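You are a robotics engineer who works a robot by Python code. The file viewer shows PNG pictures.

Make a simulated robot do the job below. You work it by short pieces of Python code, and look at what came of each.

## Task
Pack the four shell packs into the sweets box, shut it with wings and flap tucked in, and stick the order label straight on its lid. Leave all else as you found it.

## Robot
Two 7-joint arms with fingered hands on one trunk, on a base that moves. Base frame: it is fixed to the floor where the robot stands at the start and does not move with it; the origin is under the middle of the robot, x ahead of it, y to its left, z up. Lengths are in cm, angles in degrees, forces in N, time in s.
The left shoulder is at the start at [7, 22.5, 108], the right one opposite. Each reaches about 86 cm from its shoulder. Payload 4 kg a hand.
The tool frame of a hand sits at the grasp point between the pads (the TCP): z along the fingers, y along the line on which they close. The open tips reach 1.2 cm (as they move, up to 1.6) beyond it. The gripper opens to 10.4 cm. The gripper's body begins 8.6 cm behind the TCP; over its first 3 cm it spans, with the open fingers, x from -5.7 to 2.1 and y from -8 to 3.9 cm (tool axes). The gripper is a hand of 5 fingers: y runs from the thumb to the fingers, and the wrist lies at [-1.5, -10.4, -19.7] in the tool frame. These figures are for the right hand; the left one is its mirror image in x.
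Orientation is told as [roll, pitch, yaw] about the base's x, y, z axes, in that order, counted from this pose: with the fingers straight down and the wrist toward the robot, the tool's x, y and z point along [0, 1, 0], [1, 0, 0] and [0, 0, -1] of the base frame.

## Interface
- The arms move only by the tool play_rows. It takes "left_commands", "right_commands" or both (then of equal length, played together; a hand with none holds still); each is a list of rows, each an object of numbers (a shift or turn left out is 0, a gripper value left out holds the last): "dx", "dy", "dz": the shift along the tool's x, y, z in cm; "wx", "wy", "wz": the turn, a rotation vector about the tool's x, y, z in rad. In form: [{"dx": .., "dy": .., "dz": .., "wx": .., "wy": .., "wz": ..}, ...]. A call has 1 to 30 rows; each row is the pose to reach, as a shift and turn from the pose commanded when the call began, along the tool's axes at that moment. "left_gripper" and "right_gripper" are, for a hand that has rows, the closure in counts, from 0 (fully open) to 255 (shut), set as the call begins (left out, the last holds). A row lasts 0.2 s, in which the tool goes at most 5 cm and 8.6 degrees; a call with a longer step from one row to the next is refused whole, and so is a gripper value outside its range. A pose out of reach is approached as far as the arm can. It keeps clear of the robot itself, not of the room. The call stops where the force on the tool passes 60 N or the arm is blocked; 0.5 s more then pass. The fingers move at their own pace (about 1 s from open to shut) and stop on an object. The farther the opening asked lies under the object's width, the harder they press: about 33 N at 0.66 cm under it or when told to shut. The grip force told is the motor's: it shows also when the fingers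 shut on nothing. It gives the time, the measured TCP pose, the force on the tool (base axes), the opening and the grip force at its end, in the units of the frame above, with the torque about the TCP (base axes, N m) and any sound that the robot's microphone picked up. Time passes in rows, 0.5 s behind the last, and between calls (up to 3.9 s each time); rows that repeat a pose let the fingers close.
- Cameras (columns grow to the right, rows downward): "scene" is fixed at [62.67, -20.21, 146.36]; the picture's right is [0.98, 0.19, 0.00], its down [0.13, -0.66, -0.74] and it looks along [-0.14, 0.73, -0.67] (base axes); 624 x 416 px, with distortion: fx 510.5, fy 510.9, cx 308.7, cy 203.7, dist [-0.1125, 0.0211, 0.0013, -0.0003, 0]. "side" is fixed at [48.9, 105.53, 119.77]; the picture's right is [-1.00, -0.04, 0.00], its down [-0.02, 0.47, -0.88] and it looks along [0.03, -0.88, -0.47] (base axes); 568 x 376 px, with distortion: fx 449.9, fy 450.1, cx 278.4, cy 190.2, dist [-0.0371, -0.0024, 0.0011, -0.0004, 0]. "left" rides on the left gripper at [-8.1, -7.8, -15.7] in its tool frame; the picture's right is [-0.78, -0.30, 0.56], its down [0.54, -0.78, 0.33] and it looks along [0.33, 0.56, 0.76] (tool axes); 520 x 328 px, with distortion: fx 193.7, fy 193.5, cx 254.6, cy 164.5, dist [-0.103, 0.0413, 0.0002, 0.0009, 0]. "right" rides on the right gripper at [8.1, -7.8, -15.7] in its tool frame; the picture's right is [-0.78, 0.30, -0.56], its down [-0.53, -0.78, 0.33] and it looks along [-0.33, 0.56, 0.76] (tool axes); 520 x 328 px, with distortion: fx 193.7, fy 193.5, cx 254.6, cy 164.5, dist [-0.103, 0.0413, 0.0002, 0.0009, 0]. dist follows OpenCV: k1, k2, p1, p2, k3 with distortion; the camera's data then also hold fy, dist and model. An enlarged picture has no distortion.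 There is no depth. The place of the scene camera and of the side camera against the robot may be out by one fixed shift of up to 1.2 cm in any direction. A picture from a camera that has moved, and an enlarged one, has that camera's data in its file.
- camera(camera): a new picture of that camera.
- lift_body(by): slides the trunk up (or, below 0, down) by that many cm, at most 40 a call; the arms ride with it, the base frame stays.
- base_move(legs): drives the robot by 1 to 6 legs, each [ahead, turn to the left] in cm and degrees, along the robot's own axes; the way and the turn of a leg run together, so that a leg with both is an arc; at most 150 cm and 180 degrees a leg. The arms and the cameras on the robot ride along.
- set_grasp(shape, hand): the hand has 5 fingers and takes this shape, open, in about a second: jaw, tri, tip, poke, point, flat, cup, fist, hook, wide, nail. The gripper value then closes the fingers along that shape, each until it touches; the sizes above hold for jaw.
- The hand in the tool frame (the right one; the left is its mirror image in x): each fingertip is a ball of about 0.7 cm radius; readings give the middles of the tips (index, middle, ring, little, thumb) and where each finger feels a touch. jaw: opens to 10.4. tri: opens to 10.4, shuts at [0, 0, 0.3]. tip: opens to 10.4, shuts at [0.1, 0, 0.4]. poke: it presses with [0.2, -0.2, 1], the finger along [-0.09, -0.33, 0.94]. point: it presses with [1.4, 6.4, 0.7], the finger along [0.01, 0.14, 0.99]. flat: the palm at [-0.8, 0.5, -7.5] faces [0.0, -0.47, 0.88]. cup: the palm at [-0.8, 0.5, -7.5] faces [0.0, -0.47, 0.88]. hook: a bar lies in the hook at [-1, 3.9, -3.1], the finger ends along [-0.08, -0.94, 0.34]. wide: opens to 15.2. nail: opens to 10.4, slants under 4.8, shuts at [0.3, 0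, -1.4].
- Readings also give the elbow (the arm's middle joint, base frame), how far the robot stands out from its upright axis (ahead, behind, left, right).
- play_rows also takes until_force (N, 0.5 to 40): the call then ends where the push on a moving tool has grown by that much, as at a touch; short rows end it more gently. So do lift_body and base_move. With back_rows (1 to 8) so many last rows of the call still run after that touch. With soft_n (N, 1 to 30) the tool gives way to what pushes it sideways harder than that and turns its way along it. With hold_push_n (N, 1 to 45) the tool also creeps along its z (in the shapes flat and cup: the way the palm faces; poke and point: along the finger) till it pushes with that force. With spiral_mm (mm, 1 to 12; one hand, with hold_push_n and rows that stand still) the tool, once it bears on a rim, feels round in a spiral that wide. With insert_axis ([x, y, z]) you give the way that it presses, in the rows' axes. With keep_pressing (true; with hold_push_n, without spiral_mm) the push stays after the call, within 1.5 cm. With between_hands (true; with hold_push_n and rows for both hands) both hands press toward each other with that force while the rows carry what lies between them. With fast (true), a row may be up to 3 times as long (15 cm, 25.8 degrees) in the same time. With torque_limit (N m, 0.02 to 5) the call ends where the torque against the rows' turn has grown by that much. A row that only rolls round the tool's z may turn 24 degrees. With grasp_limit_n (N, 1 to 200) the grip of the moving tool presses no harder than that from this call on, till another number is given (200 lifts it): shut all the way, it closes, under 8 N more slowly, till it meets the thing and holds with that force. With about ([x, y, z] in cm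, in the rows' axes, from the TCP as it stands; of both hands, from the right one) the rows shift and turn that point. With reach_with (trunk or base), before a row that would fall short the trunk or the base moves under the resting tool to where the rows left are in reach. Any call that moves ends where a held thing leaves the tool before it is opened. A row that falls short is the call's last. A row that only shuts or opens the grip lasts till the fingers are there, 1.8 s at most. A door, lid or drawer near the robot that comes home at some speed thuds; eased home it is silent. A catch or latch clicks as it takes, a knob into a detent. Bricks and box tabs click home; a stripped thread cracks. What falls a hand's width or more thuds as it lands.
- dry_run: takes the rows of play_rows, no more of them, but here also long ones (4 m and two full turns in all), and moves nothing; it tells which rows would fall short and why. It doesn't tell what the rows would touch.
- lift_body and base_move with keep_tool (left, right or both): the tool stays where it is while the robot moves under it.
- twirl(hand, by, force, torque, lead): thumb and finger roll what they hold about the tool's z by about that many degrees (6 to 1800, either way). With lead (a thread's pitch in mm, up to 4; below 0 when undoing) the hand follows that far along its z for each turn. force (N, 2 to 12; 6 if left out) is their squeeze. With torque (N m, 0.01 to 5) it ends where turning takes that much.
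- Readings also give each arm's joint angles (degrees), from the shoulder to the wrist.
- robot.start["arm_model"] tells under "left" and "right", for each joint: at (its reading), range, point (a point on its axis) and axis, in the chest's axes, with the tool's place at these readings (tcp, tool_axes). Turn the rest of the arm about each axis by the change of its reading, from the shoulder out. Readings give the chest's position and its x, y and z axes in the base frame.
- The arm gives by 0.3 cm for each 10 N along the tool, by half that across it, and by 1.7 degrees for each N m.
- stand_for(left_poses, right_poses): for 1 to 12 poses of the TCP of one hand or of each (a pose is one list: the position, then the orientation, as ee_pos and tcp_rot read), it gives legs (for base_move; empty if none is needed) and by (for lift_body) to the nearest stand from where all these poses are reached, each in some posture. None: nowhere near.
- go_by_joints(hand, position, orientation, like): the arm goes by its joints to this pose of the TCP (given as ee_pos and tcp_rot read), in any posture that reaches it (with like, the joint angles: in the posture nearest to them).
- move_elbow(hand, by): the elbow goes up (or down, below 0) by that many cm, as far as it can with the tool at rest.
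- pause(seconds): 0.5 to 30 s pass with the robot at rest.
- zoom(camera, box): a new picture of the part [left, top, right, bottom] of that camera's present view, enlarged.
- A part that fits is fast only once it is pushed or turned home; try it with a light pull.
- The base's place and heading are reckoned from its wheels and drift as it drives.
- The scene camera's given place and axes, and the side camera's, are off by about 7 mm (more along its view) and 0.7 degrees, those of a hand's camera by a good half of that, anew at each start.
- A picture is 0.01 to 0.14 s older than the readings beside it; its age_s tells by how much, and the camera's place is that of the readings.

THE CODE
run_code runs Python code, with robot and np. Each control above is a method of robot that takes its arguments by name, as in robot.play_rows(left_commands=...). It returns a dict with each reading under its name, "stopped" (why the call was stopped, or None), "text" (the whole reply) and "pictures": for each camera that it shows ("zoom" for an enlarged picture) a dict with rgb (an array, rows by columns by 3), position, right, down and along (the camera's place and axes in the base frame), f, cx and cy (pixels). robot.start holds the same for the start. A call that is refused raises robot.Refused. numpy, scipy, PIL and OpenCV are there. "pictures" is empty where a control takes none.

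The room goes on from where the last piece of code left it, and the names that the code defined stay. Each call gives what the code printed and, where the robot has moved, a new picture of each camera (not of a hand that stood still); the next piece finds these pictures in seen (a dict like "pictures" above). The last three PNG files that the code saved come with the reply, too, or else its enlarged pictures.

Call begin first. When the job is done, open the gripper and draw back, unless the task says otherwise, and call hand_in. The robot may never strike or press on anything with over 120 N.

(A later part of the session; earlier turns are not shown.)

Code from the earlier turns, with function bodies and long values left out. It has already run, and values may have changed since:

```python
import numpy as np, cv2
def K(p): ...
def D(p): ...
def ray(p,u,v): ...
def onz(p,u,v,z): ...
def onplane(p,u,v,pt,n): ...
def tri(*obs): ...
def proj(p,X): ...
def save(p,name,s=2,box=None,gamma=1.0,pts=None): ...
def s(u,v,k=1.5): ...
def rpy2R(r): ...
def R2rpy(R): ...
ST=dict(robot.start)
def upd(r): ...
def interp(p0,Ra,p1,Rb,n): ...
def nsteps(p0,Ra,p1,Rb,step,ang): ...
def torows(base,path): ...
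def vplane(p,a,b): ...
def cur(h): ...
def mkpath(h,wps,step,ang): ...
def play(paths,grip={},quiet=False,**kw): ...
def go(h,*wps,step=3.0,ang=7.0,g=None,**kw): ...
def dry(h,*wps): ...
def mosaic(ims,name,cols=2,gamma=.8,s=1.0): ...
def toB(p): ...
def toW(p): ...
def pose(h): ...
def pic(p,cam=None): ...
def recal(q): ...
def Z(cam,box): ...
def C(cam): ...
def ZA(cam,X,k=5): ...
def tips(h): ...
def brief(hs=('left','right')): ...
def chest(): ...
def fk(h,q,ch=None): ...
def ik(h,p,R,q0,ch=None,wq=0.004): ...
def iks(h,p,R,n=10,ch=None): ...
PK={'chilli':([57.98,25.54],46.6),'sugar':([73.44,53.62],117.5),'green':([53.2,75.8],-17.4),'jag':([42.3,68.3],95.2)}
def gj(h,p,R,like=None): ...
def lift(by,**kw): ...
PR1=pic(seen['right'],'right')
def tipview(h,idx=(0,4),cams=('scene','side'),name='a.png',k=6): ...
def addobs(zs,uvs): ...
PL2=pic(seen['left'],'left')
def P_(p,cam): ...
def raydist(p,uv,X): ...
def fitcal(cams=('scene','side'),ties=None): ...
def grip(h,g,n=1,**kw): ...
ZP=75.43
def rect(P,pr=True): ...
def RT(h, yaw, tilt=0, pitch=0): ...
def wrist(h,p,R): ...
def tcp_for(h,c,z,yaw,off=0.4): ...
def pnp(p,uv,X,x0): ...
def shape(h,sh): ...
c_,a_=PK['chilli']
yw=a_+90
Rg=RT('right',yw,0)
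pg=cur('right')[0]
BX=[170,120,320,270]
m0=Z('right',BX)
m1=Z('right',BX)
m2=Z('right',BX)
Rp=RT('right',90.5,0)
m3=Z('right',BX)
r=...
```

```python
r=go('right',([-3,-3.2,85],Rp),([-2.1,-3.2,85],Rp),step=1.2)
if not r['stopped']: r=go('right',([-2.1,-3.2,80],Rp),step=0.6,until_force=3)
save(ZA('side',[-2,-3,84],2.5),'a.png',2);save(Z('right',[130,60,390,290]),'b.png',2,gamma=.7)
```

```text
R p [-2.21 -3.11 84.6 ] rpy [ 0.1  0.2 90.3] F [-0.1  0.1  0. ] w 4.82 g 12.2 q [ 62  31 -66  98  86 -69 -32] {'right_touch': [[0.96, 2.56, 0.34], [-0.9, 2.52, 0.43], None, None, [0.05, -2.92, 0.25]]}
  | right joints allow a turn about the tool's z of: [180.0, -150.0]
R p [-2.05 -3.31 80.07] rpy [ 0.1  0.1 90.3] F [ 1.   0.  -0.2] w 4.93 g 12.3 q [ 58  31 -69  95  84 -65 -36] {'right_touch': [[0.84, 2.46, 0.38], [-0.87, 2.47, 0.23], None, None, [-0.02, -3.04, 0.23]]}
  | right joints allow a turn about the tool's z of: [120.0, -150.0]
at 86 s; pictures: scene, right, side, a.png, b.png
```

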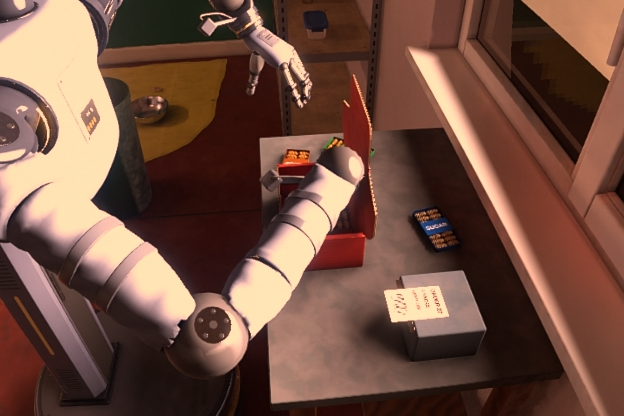

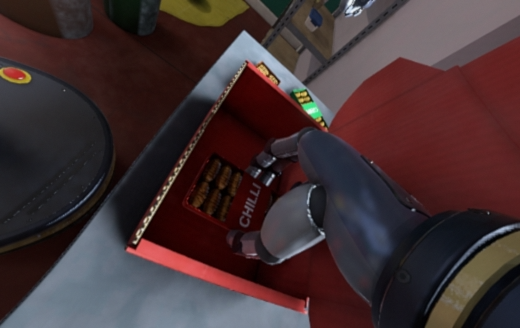

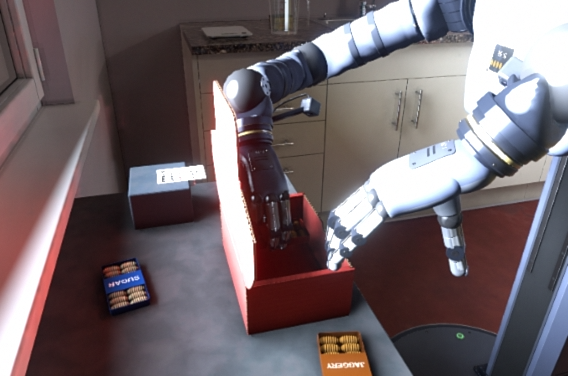

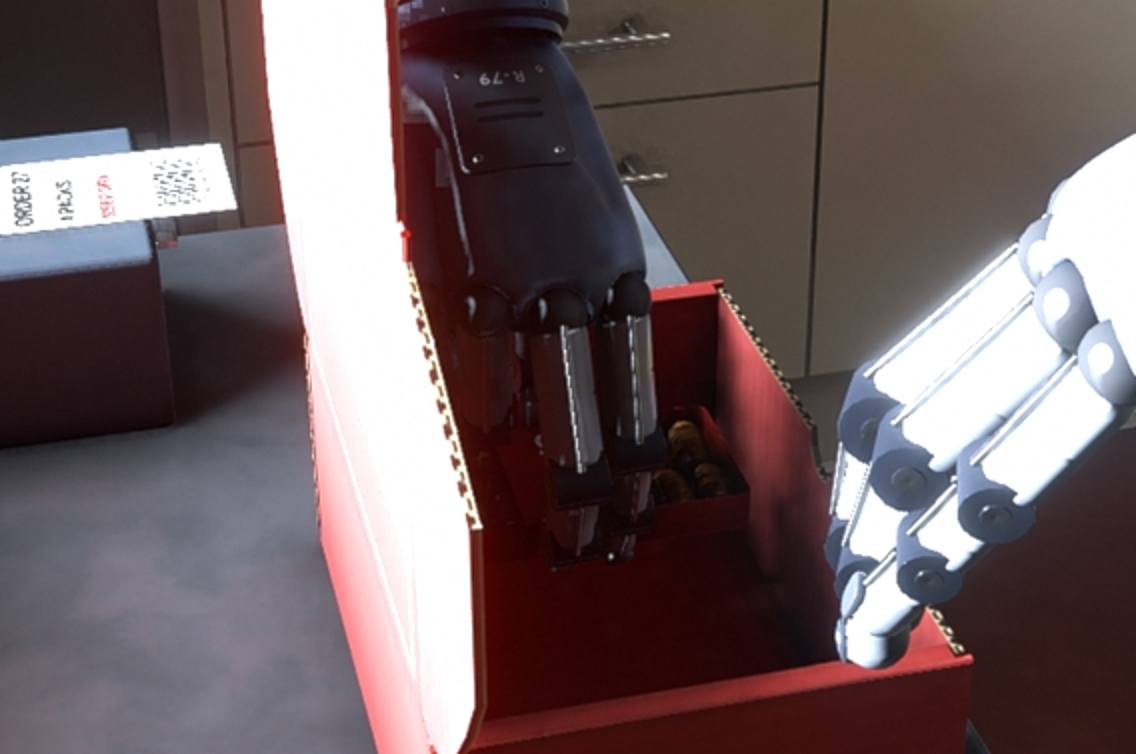

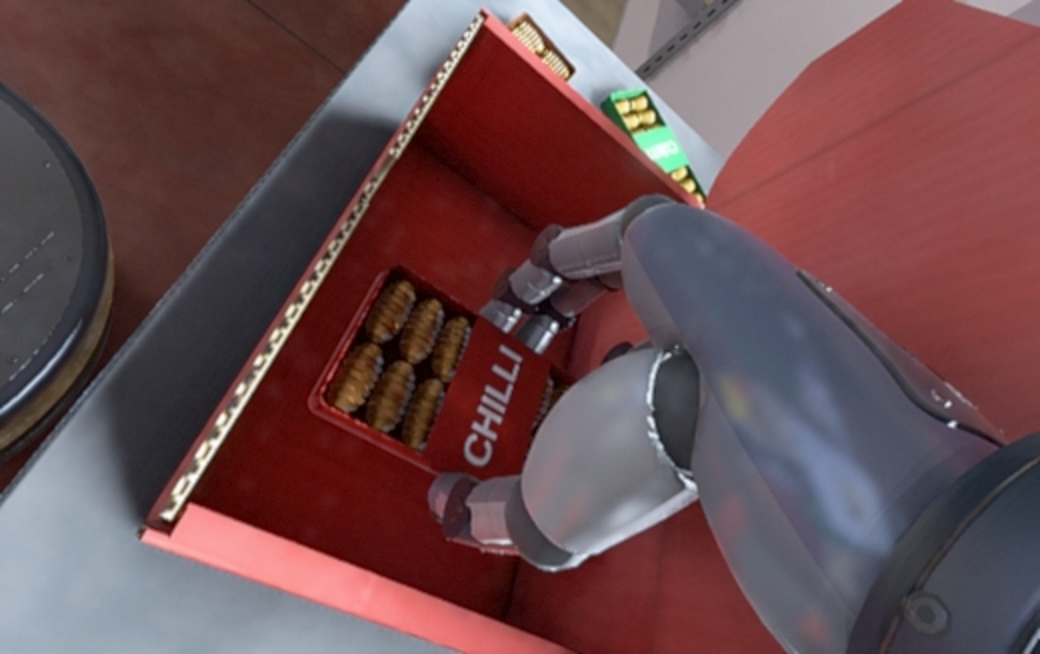

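```python
r=go('right',([-2.1,-3.2,76.6],Rp),step=0.6,until_force=3)
if not r['stopped']: r=go('right',([-2.1,-3.2,75.0],Rp),step=0.12,until_force=2.5)
print(pose('right')[0])
if pose('right')[0][2]<75.9:
    grip('right',100,n=3)
    go('right',([-2.2,-3.2,80],Rp),step=0.8)
    go('right',([-3,-3.2,88],Rp),step=2)
    save(Z('right',[130,60,390,290]),'b.png',2,gamma=.6)
```

```text
R p [-2.02 -3.09 76.72] rpy [ 0.1  0.1 90.3] F [-1.1  0.3 -0.6] w 4.88 g 11.6 q [ 55  30 -70  93  83 -62 -39] {'right_touch': [[0.9, 2.55, 0.38], [-0.88, 2.56, 0.29], None, None, [0.11, -3.02, 0.38]]}
  | right joints allow a turn about the tool's z of: [120.0, -140.0]
R p [-2.15 -3.38 75.35] rpy [-0.   0.1 90.3] F [-0.7 -0.4  2. ] w 4.91 g 12.4 q [ 54  30 -70  92  82 -61 -40] {'right_touch': [[0.93, 2.67, 0.42], [-0.9, 2.72, 0.5], None, None, [0.13, -2.93, 0.24]]}
STOPPED stopped in row 13 (right hand): the force on the tool changed by as much as was asked; the commanded pose now lies on the row's line, as far along as the tool got
  | right joints allow a turn about the tool's z of: [130.0, -140.0]
  | stopped in row 13 (right hand): the force on the tool changed by as much as was asked; the commanded pose now lies on the row's line, as far along as the tool got
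[-2.15 -3.38 75.35]
R p [-2.15 -3.33 75.37] rpy [-0.   0.1 90.3] F [0.6 0.1 2.4] w 6.29 g 0.0 q [ 54  30 -70  92  82 -61 -40] {'right_touch': [None, [-1.21, 3.93, 1.25], None, None, None]}
  | right joints allow a turn about the tool's z of: [130.0, -140.0]
R p [-2.04 -3.14 80.25] rpy [ 0.   0.  90.8] F [-0.1  0.3  0.2] w 6.23 g 0.0 q [ 58  31 -68  95  84 -66 -37] {}
  | right joints allow a turn about the tool's z of: [120.0, -150.0]
R p [-3.02 -3.02 88.09] rpy [ 0.   0.1 90.8] F [ 0.2 -0.2  1.2] w 6.23 g 0.0 q [ 64  32 -64 101  88 -72 -29] {}
  | right joints allow a turn about the tool's z of: [180.0, -150.0]
at 95 s; pictures: scene, right, side, b.png
```

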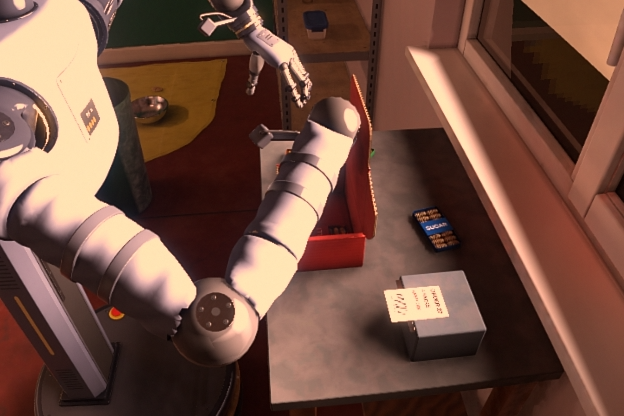

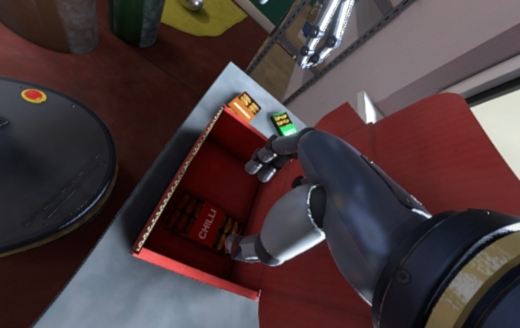

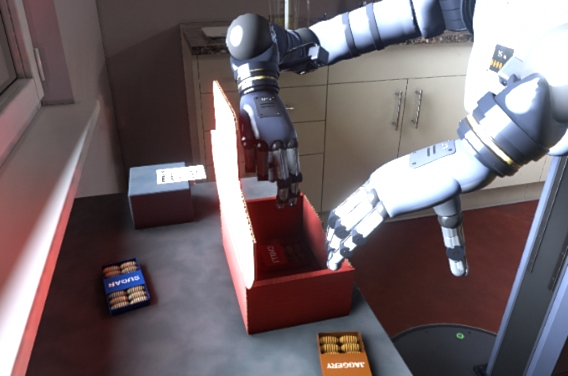

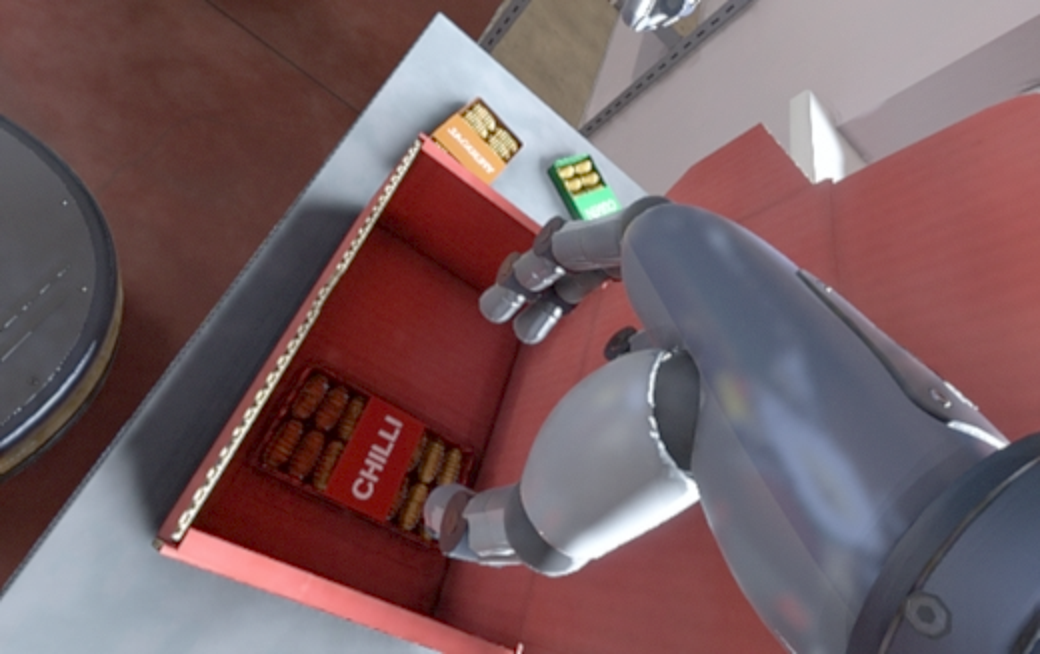

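```python
go('right',([-5,-22,92],RT('right',90)),([-8,-36,98],RT('right',75)))
PK['jag']=rect([[-7.04,25.6],[-1.62,24.5],[-3.72,14.24],[-9.19,15.37]])
shape('left','tri')
c_,a_=PK['jag'];yw=a_-90
pg=tcp_for('left',c_,75.15,yw,0);Rg=RT('left',yw,0)
print(dry('left',(pg+[0,0,8],Rg),(pg,Rg)))
go('left',(pg+[0,0,8],Rg),g=70)
zl=Z('left',[150,110,400,300]);save(zl,'a.png',2,pts=proj(zl,[[-7.04,25.6,ZP],[-1.62,24.5,ZP],[-3.72,14.24,ZP],[-9.19,15.37,ZP]]))
```

```text
R p [ -8.02 -35.93  98.14] rpy [-0.  -0.3 74.9] F [0.1 0.1 0.5] w 6.23 g 0.1 q [ 59  82 -46 106 119 -80 -52] {}
  | right joints allow a turn about the tool's z of: [130.0, -140.0]
c [-5.39 19.93] len [ 5.53 10.47  5.59 10.45] long axis 78.3
left hand would fall short: row 2 (row 2: joint 1, 2 at its end (1 is at the shoulder); short by 0.4 cm and 0.0 degrees; another posture of the arm reaches the last pose; with reach_with the robot looks for a place from which the rows are in reach)
left fingertips at the last pose, as now bent (base frame): [[45.5, 67.6, 74.9], [45.4, 69.3, 74.8], [38.7, 70.3, 80.5], [38.4, 71.4, 80.8], [33.7, 67.3, 74.9]]
L p [-5.67 20.02 83.19] rpy [  0.    0.1 -11.8] F [-0.3 -0.1  0.5] w 7.76 g 0.1 q [-62 127  35 132  33 -47  94] {}
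  | left joints allow a turn about the tool's z of: [130.0, -50.0]
at 101 s; pictures: scene, right, left, side, a.png
```

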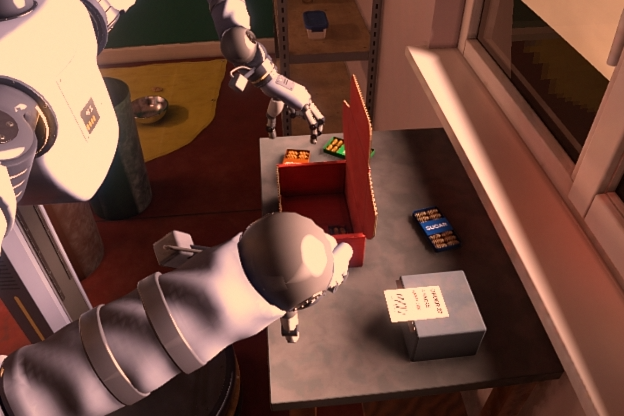

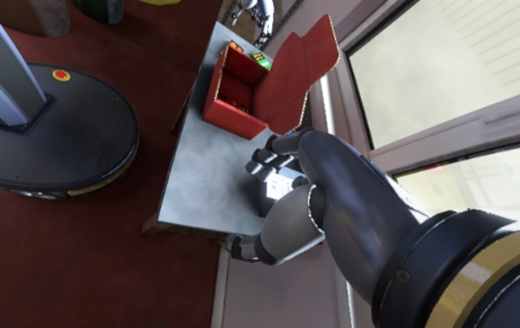

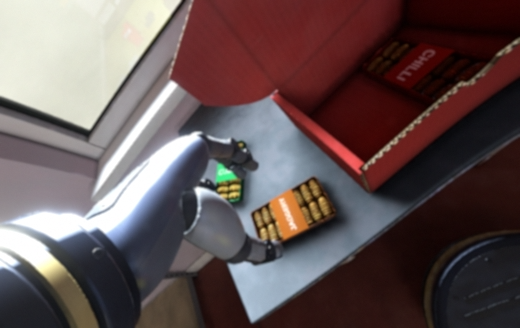

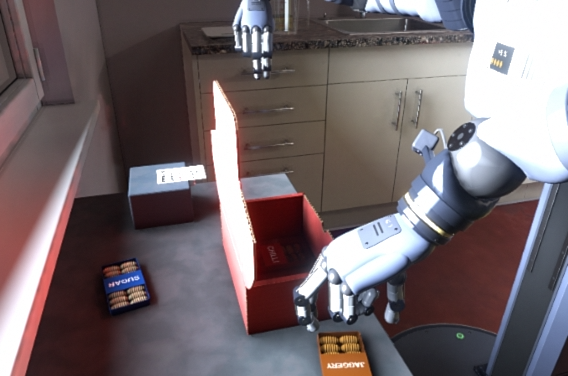

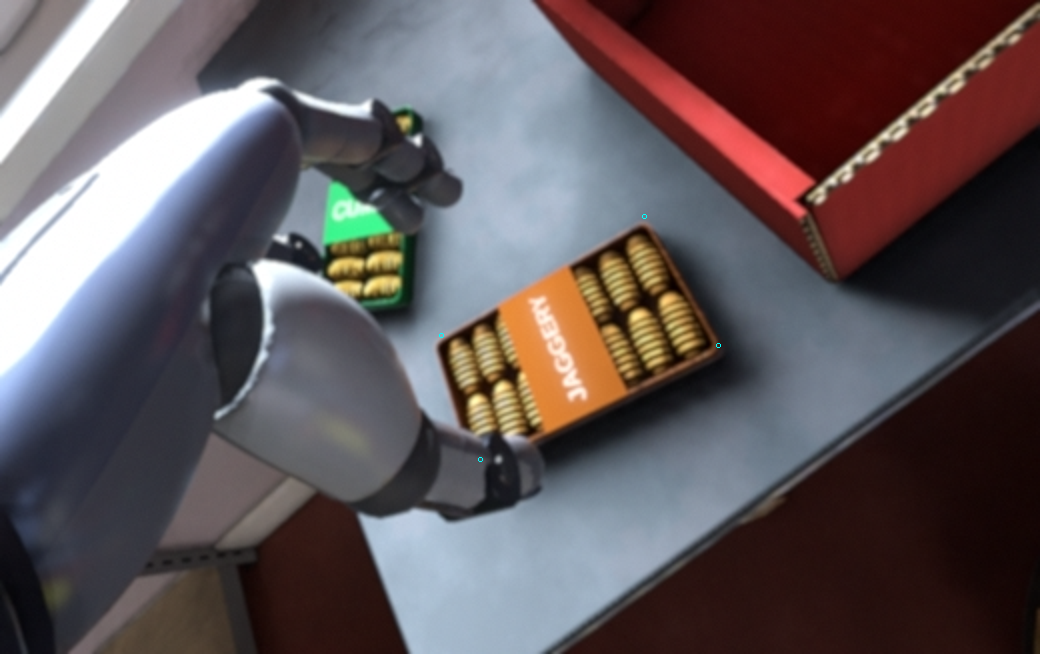

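```python
pk=[onz(zl,*s(u,v,2),ZP) for u,v in [(434,341),(648,222),(720,350)]];print(pk)
go('left',([-10,28,98],Rg))
o=iks('left',[-10,30,100],Rg,10);o2=iks('left',pg,Rg,8);o3=iks('left',[-2,3.6,76],RT('left',-90),8)
```

```text
[array([-1.62, 24.94, 75.43]), array([-4.02, 14.28, 75.43]), array([-9.36, 15.44, 75.43])]
L p [-10.14  27.95  97.89] rpy [ -0.2  -0.1 -11.7] F [-0.4 -0.1 -1. ] w 7.76 g 0.1 q [  4 113  -2 140  78 -46  50] {}
  | left joints allow a turn about the tool's z of: [220.0, -120.0]
   left [  23   96   -8  137  -98   66 -141] margin 7 elbow [-42.  55. 116.]
   left [  -2   88   20  137 -100   74 -143] margin 7 elbow [-41.  55. 112.]
   left [ 18 102  -6 137  84 -59  40] margin 7 elbow [-43.  54. 119.]
   left [ 156  -18  138  137  -86  -51 -117] margin 5 elbow [-29.  13. 141.]
   left [  67   62 -101  125   25  -56   74] margin 19 elbow [-28.  50. 106.]
   left [ 30  59 -57 125  26 -64  54] margin 19 elbow [-33.  49.  97.]
   left [  1  27 -13 125  19 -80  16] margin 19 elbow [-41.  36.  83.]
   left [  40   61  -69  125 -154   62 -120] margin 10 elbow [-31.  50.  99.]
   left [ 47  31 -59  94  78 -68 -42] margin 47 elbow [-21.  37.  93.]
   left [ 60  35 -78  94 -91  55 139] margin 33 elbow [-19.  39.  99.]
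   left [ 26   5 -19  94  49 -99 -57] margin 16 elbow [-27.  24.  84.]
at 103 s; pictures: scene, left, side
```

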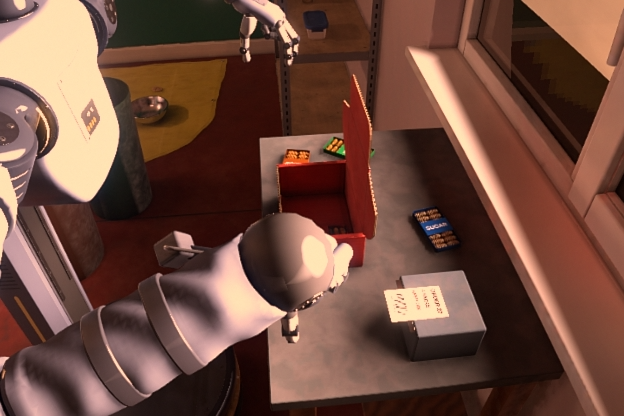

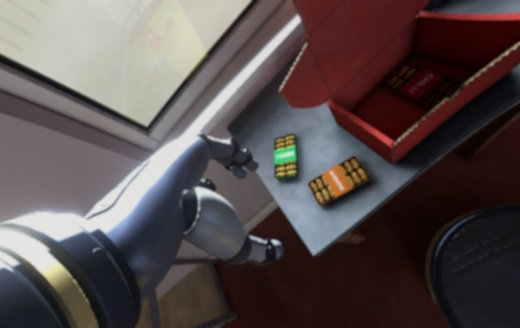

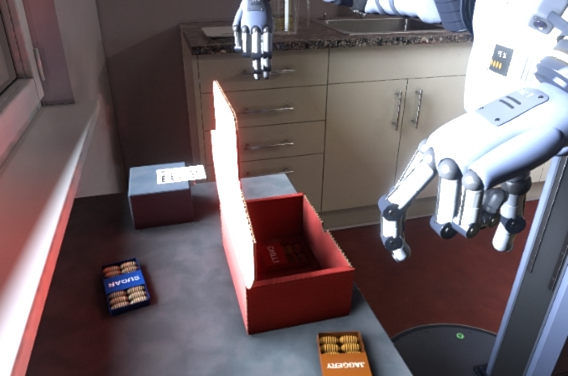

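```python
zg=Z('left',[235,110,385,215]);save(zg,'b.png',2)
q,e,m=ik('left',np.array([-7,24,93.]),Rg,np.array([50,65,-60,132,55,-60,50.]));print(q,e,m)
gj('left',[-7,24,93],Rg,q)
pg=np.array([-5.47,20.1,75.15])
def descend(h,pg,Rg,g=70):
    go(h,(pg+[0,0,6],Rg),(pg+[0,0,2.5],Rg),g=g,step=2.5)
    go(h,(pg+[0,0,.6],Rg),step=0.5,until_force=4,quiet=True)
    if ST['stopped']: brief([h]);return False
    go(h,(pg-[0,0,.5],Rg),step=0.1,until_force=2.5)
    return abs(pose(h)[0][2]-pg[2])<0.35
print(descend('left',pg,Rg))
save(Z('left',[200,120,350,270]),'a.png',2)
```

```text
[ 71.13  76.72 -69.05 137.39  60.45 -70.73  52.25] 0.001415229579832501 6.6050414970571865
L p [-6.85 23.96 93.  ] rpy [  0.    0.2 -11.9] F [ 0.4 -0.1 -0.6] w 7.76 g 0.0 q [ 70  76 -68 137  61 -71  52] {}
L p [-5.67 20.01 77.69] rpy [  0.    0.2 -11.9] F [ 0.1  0.2 -0.5] w 7.76 g 0.1 q [ 51  64 -77 128  30 -62  63] {}
  | left joints allow a turn about the tool's z of: [230.0, -110.0]
L p [-5.42 20.1  75.2 ] rpy [  0.1   0.1 -11.9] F [-0.9 -0.1  1.6] w 7.76 g 0.0 q [ 48  63 -78 125  26 -60  64] {'left_touch': [None, [1.17, 4.48, 1.19], None, None, None]}
STOPPED stopped in row 9 (left hand): the force on the tool changed by as much as was asked; the commanded pose now lies on the row's line, as far along as the tool got
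  | left joints allow a turn about the tool's z of: [220.0, -110.0]
  | stopped in row 9 (left hand): the force on the tool changed by as much as was asked; the commanded pose now lies on the row's line, as far along as the tool got
True
at 111 s; pictures: scene, left, side, b.png, a.png
```

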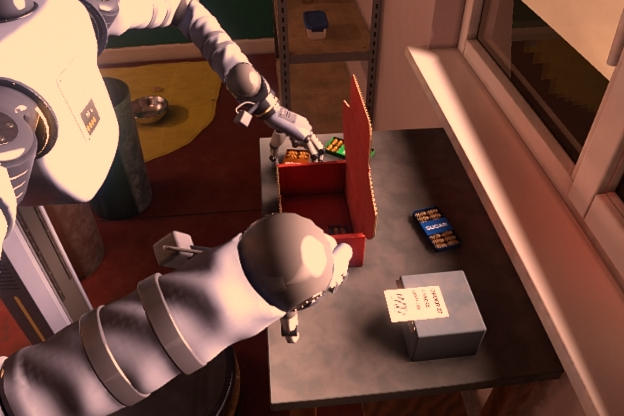

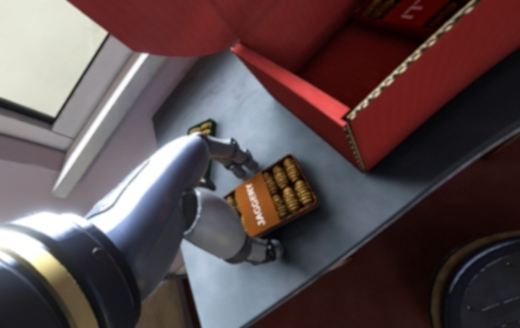

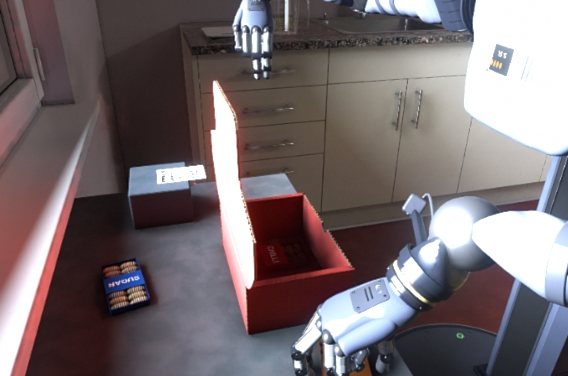

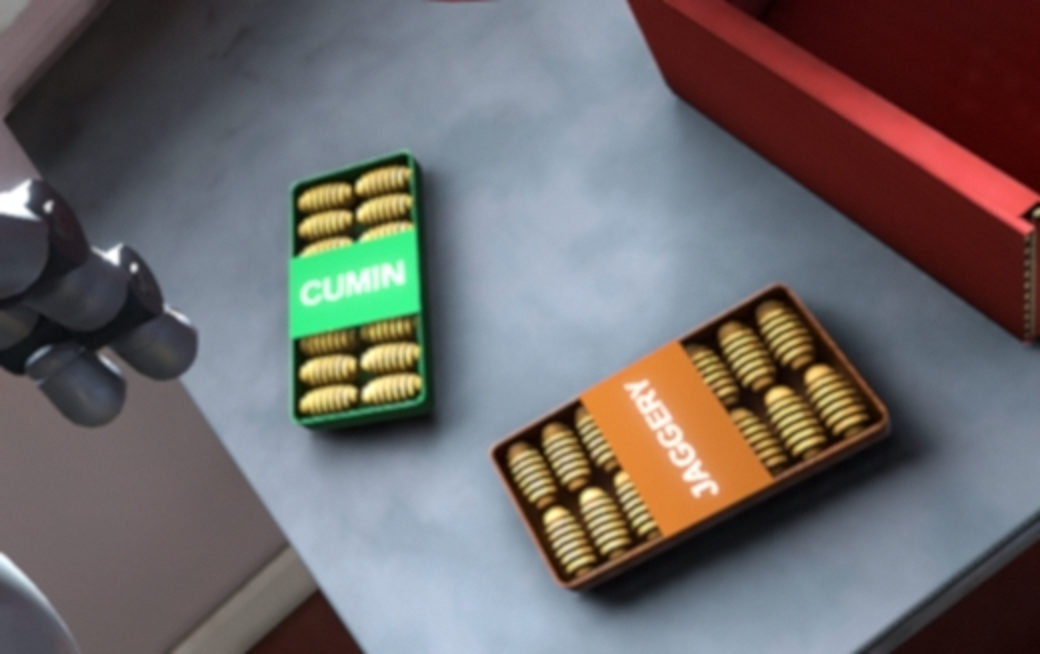

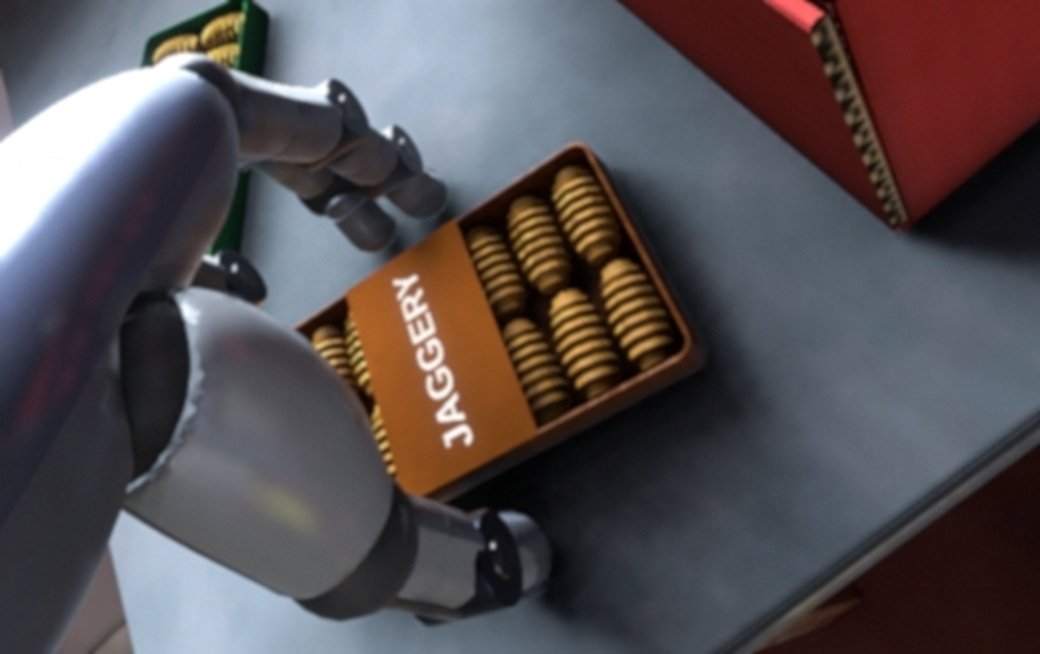

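```python
PK['green']=rect([onz(zg,*s(u,v,2),ZP) for u,v in [(289,184),(412,148),(428,405),(292,423)]])
print(rect([onz(zg,*s(u,v,2),ZP) for u,v in [(487,447),(782,281),(892,416),(570,588)]]))
grip('left',255,n=6,grasp_limit_n=12)
pg=cur('left')[0];Rp=RT('left',-89.5)
r=go('left',(pg+[0,0,1.5],Rg),step=0.4)
if not r['stopped']: r=go('left',([-3.8,19.5,77.5],Rp),step=1,ang=4)
if not r['stopped']: r=go('left',([-3.8,19.5,85.3],Rp),step=0.8)
if not r['stopped']: r=go('left',([-3,3.8,85.3],Rp),([-2.1,3.8,85.3],Rp),step=1.2)
if not r['stopped']: r=go('left',([-2.1,3.8,79],Rp),step=0.6,until_force=3)
save(ZA('scene',[-2,3,80],3),'a.png',2,gamma=.7);save(Z('left',[130,60,390,290]),'b.png',2,gamma=.6)
```

```text
c [ 7.18 24.76] len [ 5.64 11.06  5.66 10.86] long axis 145.9
c [-5.67 20.12] len [10.83  5.38 10.71  5.66] long axis 78.5
(array([-5.67, 20.12]), np.float64(78.48288517168422))
L p [-5.61 20.05 75.26] rpy [  0.    0.2 -11.9] F [-1.1 -0.4  1.5] w 4.85 g 12.2 q [ 48  63 -78 125  26 -60  64] {'left_touch': [[-0.93, 2.63, 0.51], [0.93, 2.51, 0.39], None, None, [0.06, -3.15, 0.35]]}
  | left joints allow a turn about the tool's z of: [220.0, -110.0]
L p [-5.43 19.95 76.66] rpy [ -0.1   0.1 -11.4] F [-0.2 -0.  -0.3] w 4.85 g 11.4 q [ 49  63 -77 127  28 -62  64] {'left_touch': [[-0.93, 2.58, 0.41], [0.84, 2.53, 0.44], None, None, [-0.01, -3.05, 0.27]]}
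  | left joints allow a turn about the tool's z of: [230.0, -110.0]
L p [-3.86 19.64 77.58] rpy [  0.2  -0.4 -89.2] F [-0.6 -0.1 -0.7] w 4.87 g 12.0 q [ 63  59 -82 100 106 -55 -61] {'left_touch': [[-0.88, 2.51, 0.39], [0.87, 2.56, 0.37], None, None, [0.02, -3.13, 0.31]]}
  | left joints allow a turn about the tool's z of: [140.0, -190.0]
L p [-3.81 19.47 85.14] rpy [  0.1  -0.4 -89. ] F [-0.8 -0.4  0.2] w 4.87 g 11.6 q [ 71  62 -79 105 109 -62 -55] {'left_touch': [[-0.89, 2.49, 0.38], [0.96, 2.46, 0.34], None, None, [0.07, -3.11, 0.25]]}
  | left joints allow a turn about the tool's z of: [150.0, -190.0]
L p [-2.07  3.79 85.18] rpy [  0.   -0.4 -89.1] F [0.2 0.5 0.2] w 4.87 g 11.8 q [ 76  39 -84 101  98 -56 -33] {'left_touch': [[-0.86, 2.53, 0.38], [0.85, 2.59, 0.42], None, None, [0.04, -3.12, 0.26]]}
  | left joints allow a turn about the tool's z of: [150.0, -180.0]
L p [-1.93  3.8  79.13] rpy [  0.   -0.4 -89.1] F [-0.5 -0.  -0.6] w 4.9 g 12.3 q [ 70  38 -87  97  95 -51 -37] {'left_touch': [[-0.9, 2.5, 0.41], [0.91, 2.35, 0.27], None, None, [0.03, -3.13, 0.27]]}
  | left joints allow a turn about the tool's z of: [150.0, -180.0]
at 128 s; pictures: scene, left, side, a.png, b.png
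```

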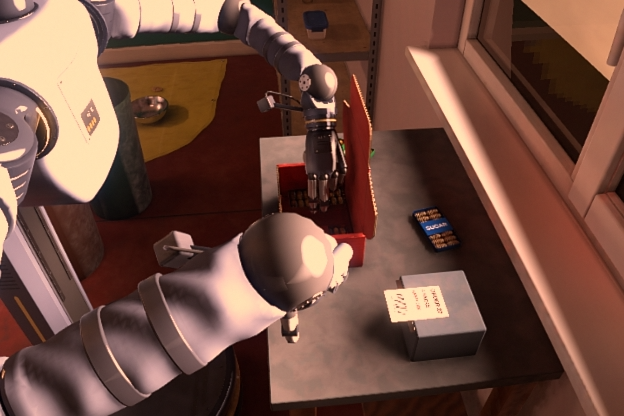

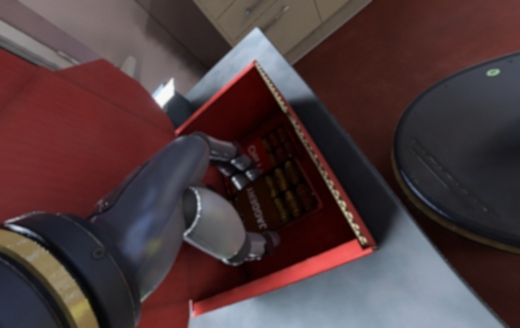

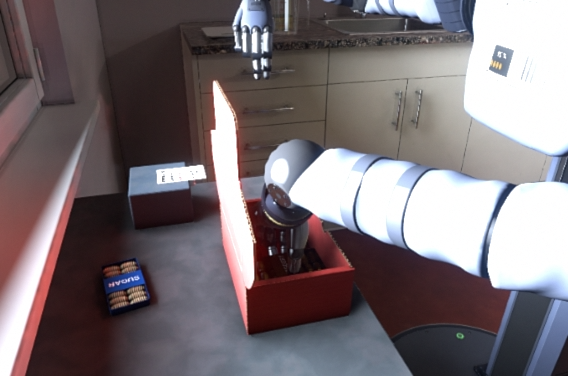

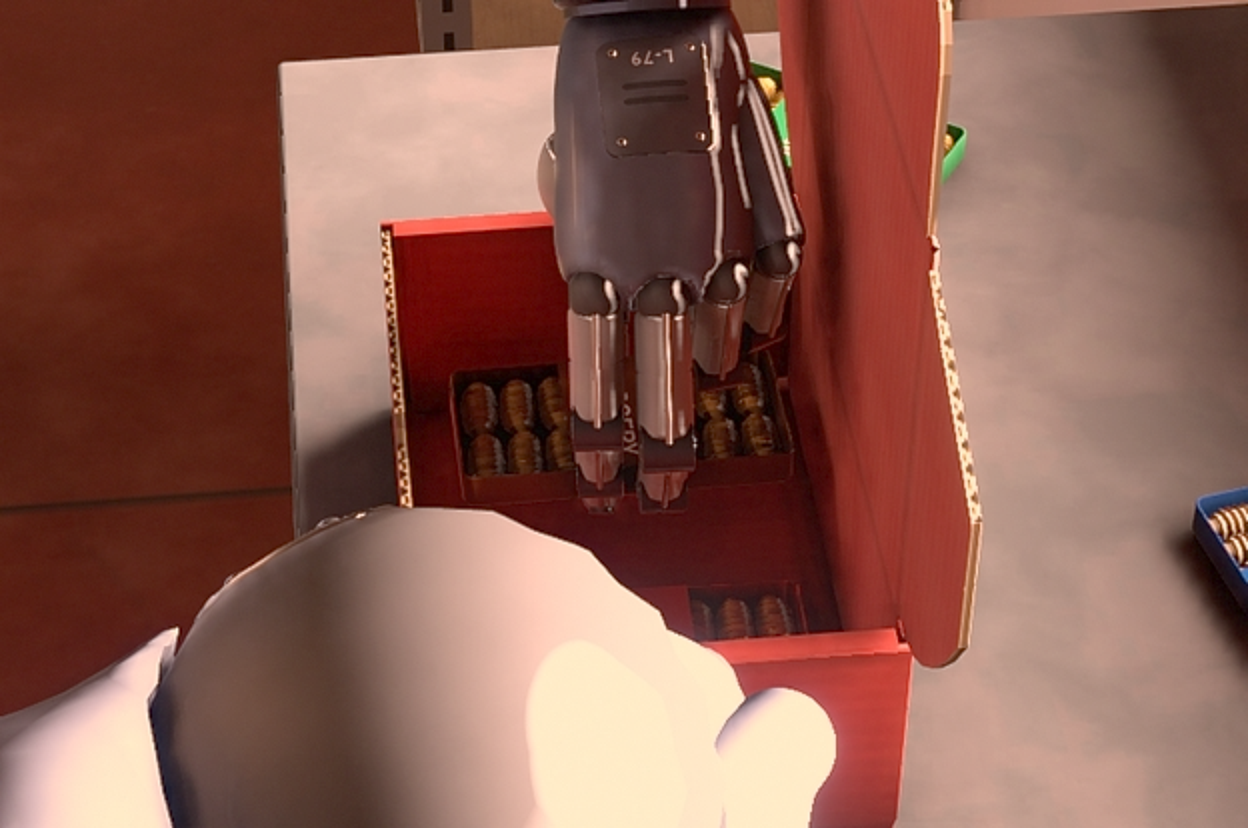

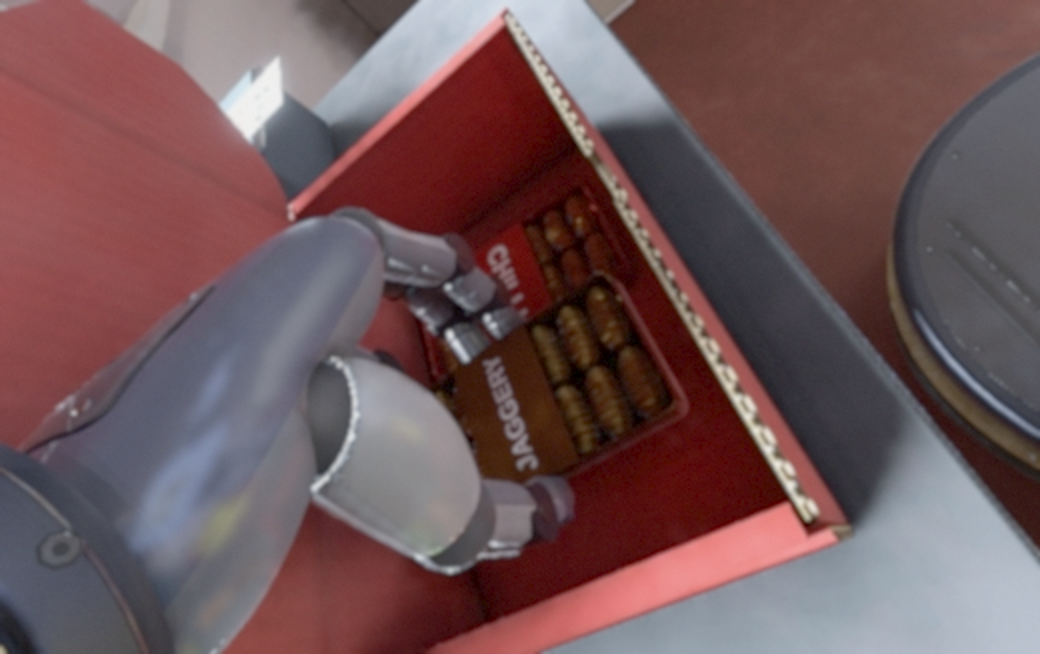

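```python
def setdown(h,xy,Rp,zexp,gopen=105):
    r=go(h,([*xy,zexp+1.2],Rp),step=0.5,until_force=3)
    if r['stopped']: return False
    r=go(h,([*xy,zexp-0.5],Rp),step=0.12,until_force=2.5)
    if abs(pose(h)[0][2]-zexp)>0.4: return False
    grip(h,gopen,n=3)
    go(h,([xy[0]-.1,xy[1],zexp+4],Rp),step=0.7)
    return True
ok=setdown('left',(-2.1,4.0),Rp,75.45);print(ok)
if ok:
    go('left',([-3,4,88],Rp),([-4,20,90],Rp),step=2)
    go('right',([-16,-42,100],RT('right',70)))
    save(ZA('scene',[-2,0,80],3.5),'a.png',2,gamma=.6)
```

```text
L p [-2.02  3.96 76.61] rpy [  0.1  -0.4 -89.1] F [-0.6  0.5 -0.5] w 4.9 g 12.0 q [ 68  37 -88  95  94 -49 -40] {'left_touch': [[-0.87, 2.52, 0.39], [0.86, 2.41, 0.3], None, None, [-0.07, -3.13, 0.25]]}
  | left joints allow a turn about the tool's z of: [150.0, -180.0]
L p [-2.04  4.11 75.47] rpy [  0.2  -0.3 -89.1] F [-0.3  0.5  0. ] w 4.86 g 11.7 q [ 66  37 -88  94  94 -49 -41] {'left_touch': [[-0.84, 2.37, 0.38], [0.84, 2.37, 0.45], None, None, [-0.02, -3.17, 0.32]]}
STOPPED stopped in row 13 (left hand): the force on the tool changed by as much as was asked; the commanded pose now lies on the row's line, as far along as the tool got
  | left joints allow a turn about the tool's z of: [150.0, -130.0]
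  | stopped in row 13 (left hand): the force on the tool changed by as much as was asked; the commanded pose now lies on the row's line, as far along as the tool got
L p [-2.04  4.1  75.46] rpy [  0.2  -0.4 -89.1] F [-0.7  0.  -0.5] w 6.25 g 0.0 q [ 66  37 -88  94  94 -49 -41] {}
  | left joints allow a turn about the tool's z of: [150.0, -130.0]
L p [-2.24  3.86 79.47] rpy [ -0.2   0.1 -89.6] F [-0.3  0.1 -0.5] w 6.18 g 0.1 q [ 70  38 -86  98  95 -53 -37] {}
  | left joints allow a turn about the tool's z of: [150.0, -180.0]
True
L p [-3.91 19.8  90.17] rpy [ -0.2   0.  -89.6] F [ 0.3 -0.1 -0.5] w 6.18 g 0.0 q [ 76  62 -77 106 112 -68 -52] {}
  | left joints allow a turn about the tool's z of: [140.0, -190.0]
R p [-15.91 -41.99 100.15] rpy [-0.3 -0.2 70.1] F [ 0.6  0.  -0.1] w 6.23 g 0.1 q [ 57 105 -51 112 133 -75 -64] {}
  | right joints allow a turn about the tool's z of: [220.0, -60.0]
at 140 s; pictures: scene, right, left, side, a.png
```

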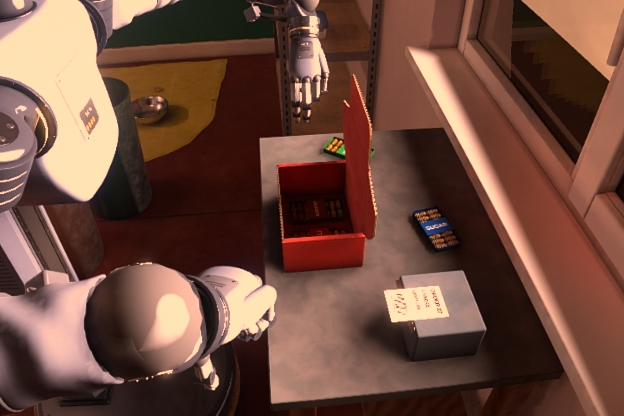

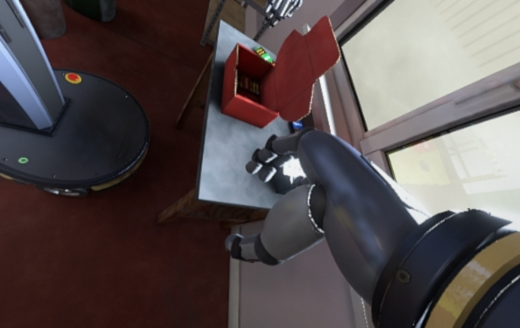

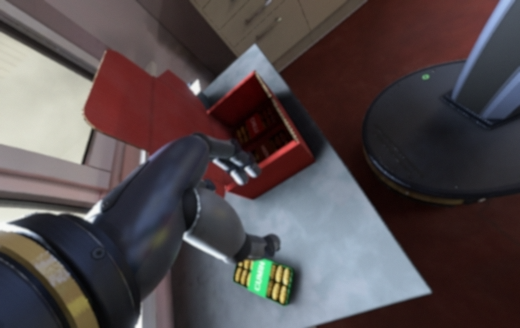

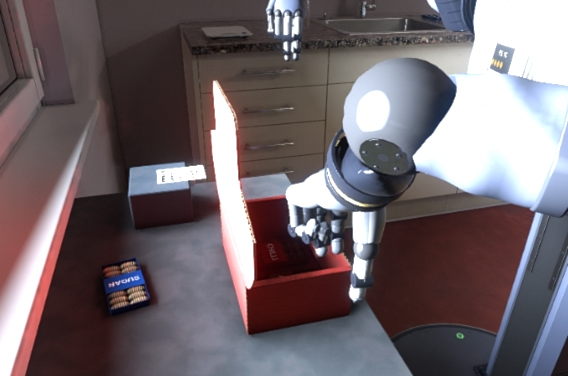

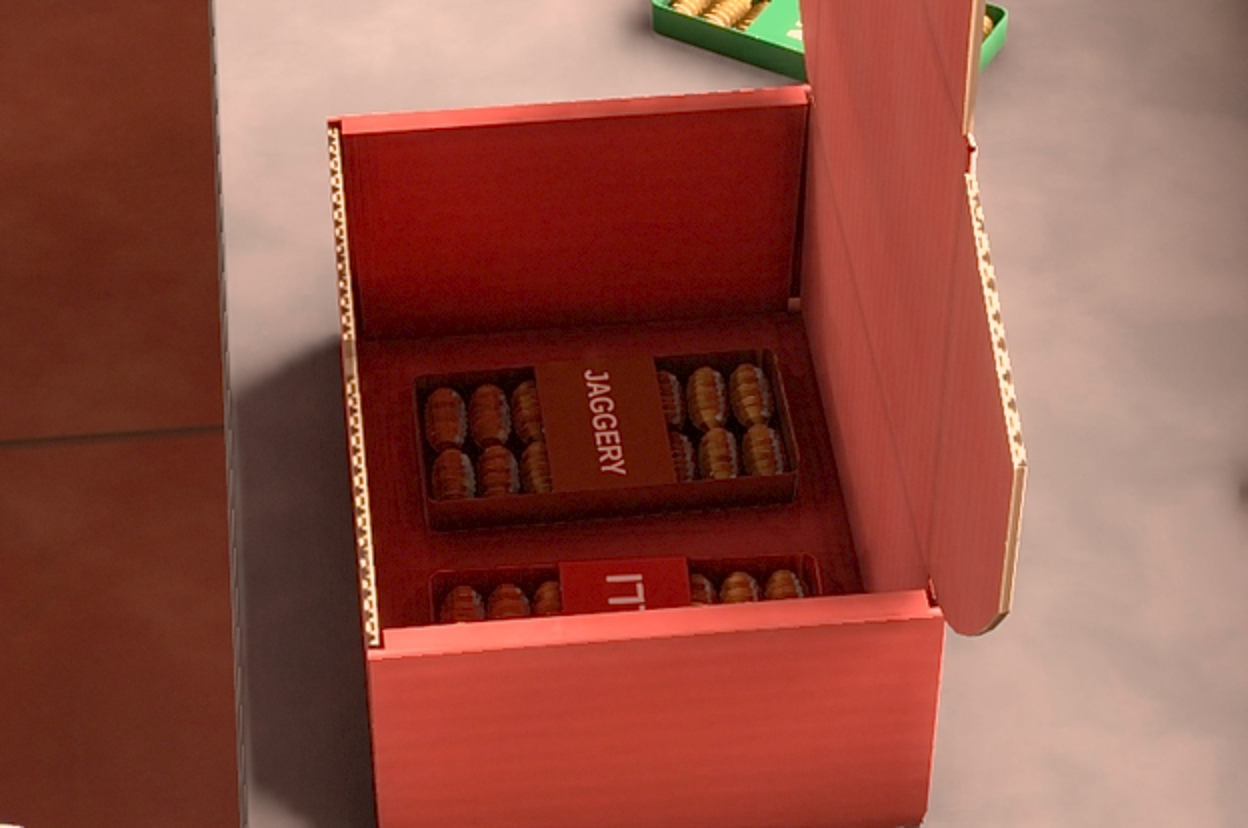

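```python
c0,Rc=chest();print(c0)
for dx in (0,6,10):
  for dz in (0,-6):
    ch=(c0+[dx,0,dz],Rc);print('base',dx,dz)
    for h,p,R,q0 in [('left',[7.3,24.55,75.2],RT('left',-124),[60,40,-70,60,100,-70,-90]),('right',[21.2,-2.7,75.2],RT('right',102,15),[60,20,-70,40,90,-60,-60]),('right',[21.2,-2.7,75.2],RT('right',102,0),[60,20,-70,40,90,-60,-60])]:
        q,e,m=ik(h,np.array(p),R,np.array(q0,float),ch);print('   ',h,q.round(0),round(e,2),round(m),fk(h,q,ch)[2][[3,5]].round(0).tolist())
PL=pic(seen['left'],'left');PR=pic(seen['right'],'right')
save(recal(PR1),'a.png',2.4);save(recal(PL2),'b.png',2.4)
```

```text
[-50.55  -0.73 112.54]
base 0 0
    left [  68.   30.  -75.   41.  108.  -94. -116.] 0.0 21 [[-16.0, 36.0, 102.0], [14.0, 32.0, 95.0]]
    right [  73.   -6.  -70.    7.  107.  -65. -109.] 2.1 5 [[-12.0, -18.0, 104.0], [17.0, -14.0, 95.0]]
    right [ 74.  -6. -69.   7. 103. -73. -99.] 6.02 5 [[-12.0, -18.0, 104.0], [18.0, -14.0, 96.0]]
base 0 -6
    left [  74.   34.  -79.   49.  114.  -96. -110.] 0.0 19 [[-16.0, 38.0, 99.0], [14.0, 32.0, 95.0]]
    right [  78.   -6.  -66.    7.  103.  -70. -105.] 0.98 5 [[-12.0, -18.0, 100.0], [19.0, -14.0, 95.0]]
    right [ 79.  -6. -74.   7. 109. -77. -96.] 5.0 5 [[-12.0, -18.0, 101.0], [19.0, -13.0, 96.0]]
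base 6 0
    left [  64.   43.  -76.   66.  111.  -87. -106.] 0.0 28 [[-14.0, 43.0, 102.0], [14.0, 32.0, 95.0]]
    right [ 63.   9. -62.  43.  90. -64. -88.] 0.0 32 [[-8.0, -27.0, 98.0], [20.0, -14.0, 95.0]]
    right [ 73.  -6. -70.   7. 104. -76. -98.] 1.4 5 [[-6.0, -18.0, 104.0], [23.0, -13.0, 95.0]]
base 6 -6
    left [  71.   46.  -79.   72.  115.  -89. -101.] 0.0 26 [[-14.0, 44.0, 99.0], [14.0, 32.0, 95.0]]
    right [ 67.  12. -64.  51.  92. -67. -81.] 0.0 35 [[-7.0, -29.0, 95.0], [20.0, -14.0, 95.0]]
    right [ 78.  -7. -64.   8.  99. -82. -94.] 0.31 6 [[-6.0, -18.0, 101.0], [24.0, -13.0, 95.0]]
base 10 0
    left [  61.   49.  -75.   79.  110.  -84. -101.] 0.0 31 [[-13.0, 45.0, 102.0], [14.0, 32.0, 95.0]]
    right [ 59.  17. -64.  61.  87. -62. -78.] 0.0 40 [[-6.0, -31.0, 97.0], [20.0, -14.0, 95.0]]
    right [ 66.   6. -66.  36.  96. -75. -82.] 0.0 29 [[-3.0, -25.0, 100.0], [25.0, -13.0, 95.0]]
base 10 -6
    left [ 68.  52. -78.  84. 115. -86. -96.] 0.0 29 [[-13.0, 47.0, 99.0], [14.0, 32.0, 95.0]]
    right [ 64.  19. -65.  67.  90. -65. -72.] 0.0 42 [[-5.0, -33.0, 94.0], [20.0, -14.0, 95.0]]
    right [ 71.  10. -68.  45.  99. -78. -75.] 0.0 33 [[-3.0, -27.0, 96.0], [25.0, -13.0, 95.0]]
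at 140 s; pictures: a.png, b.png
```

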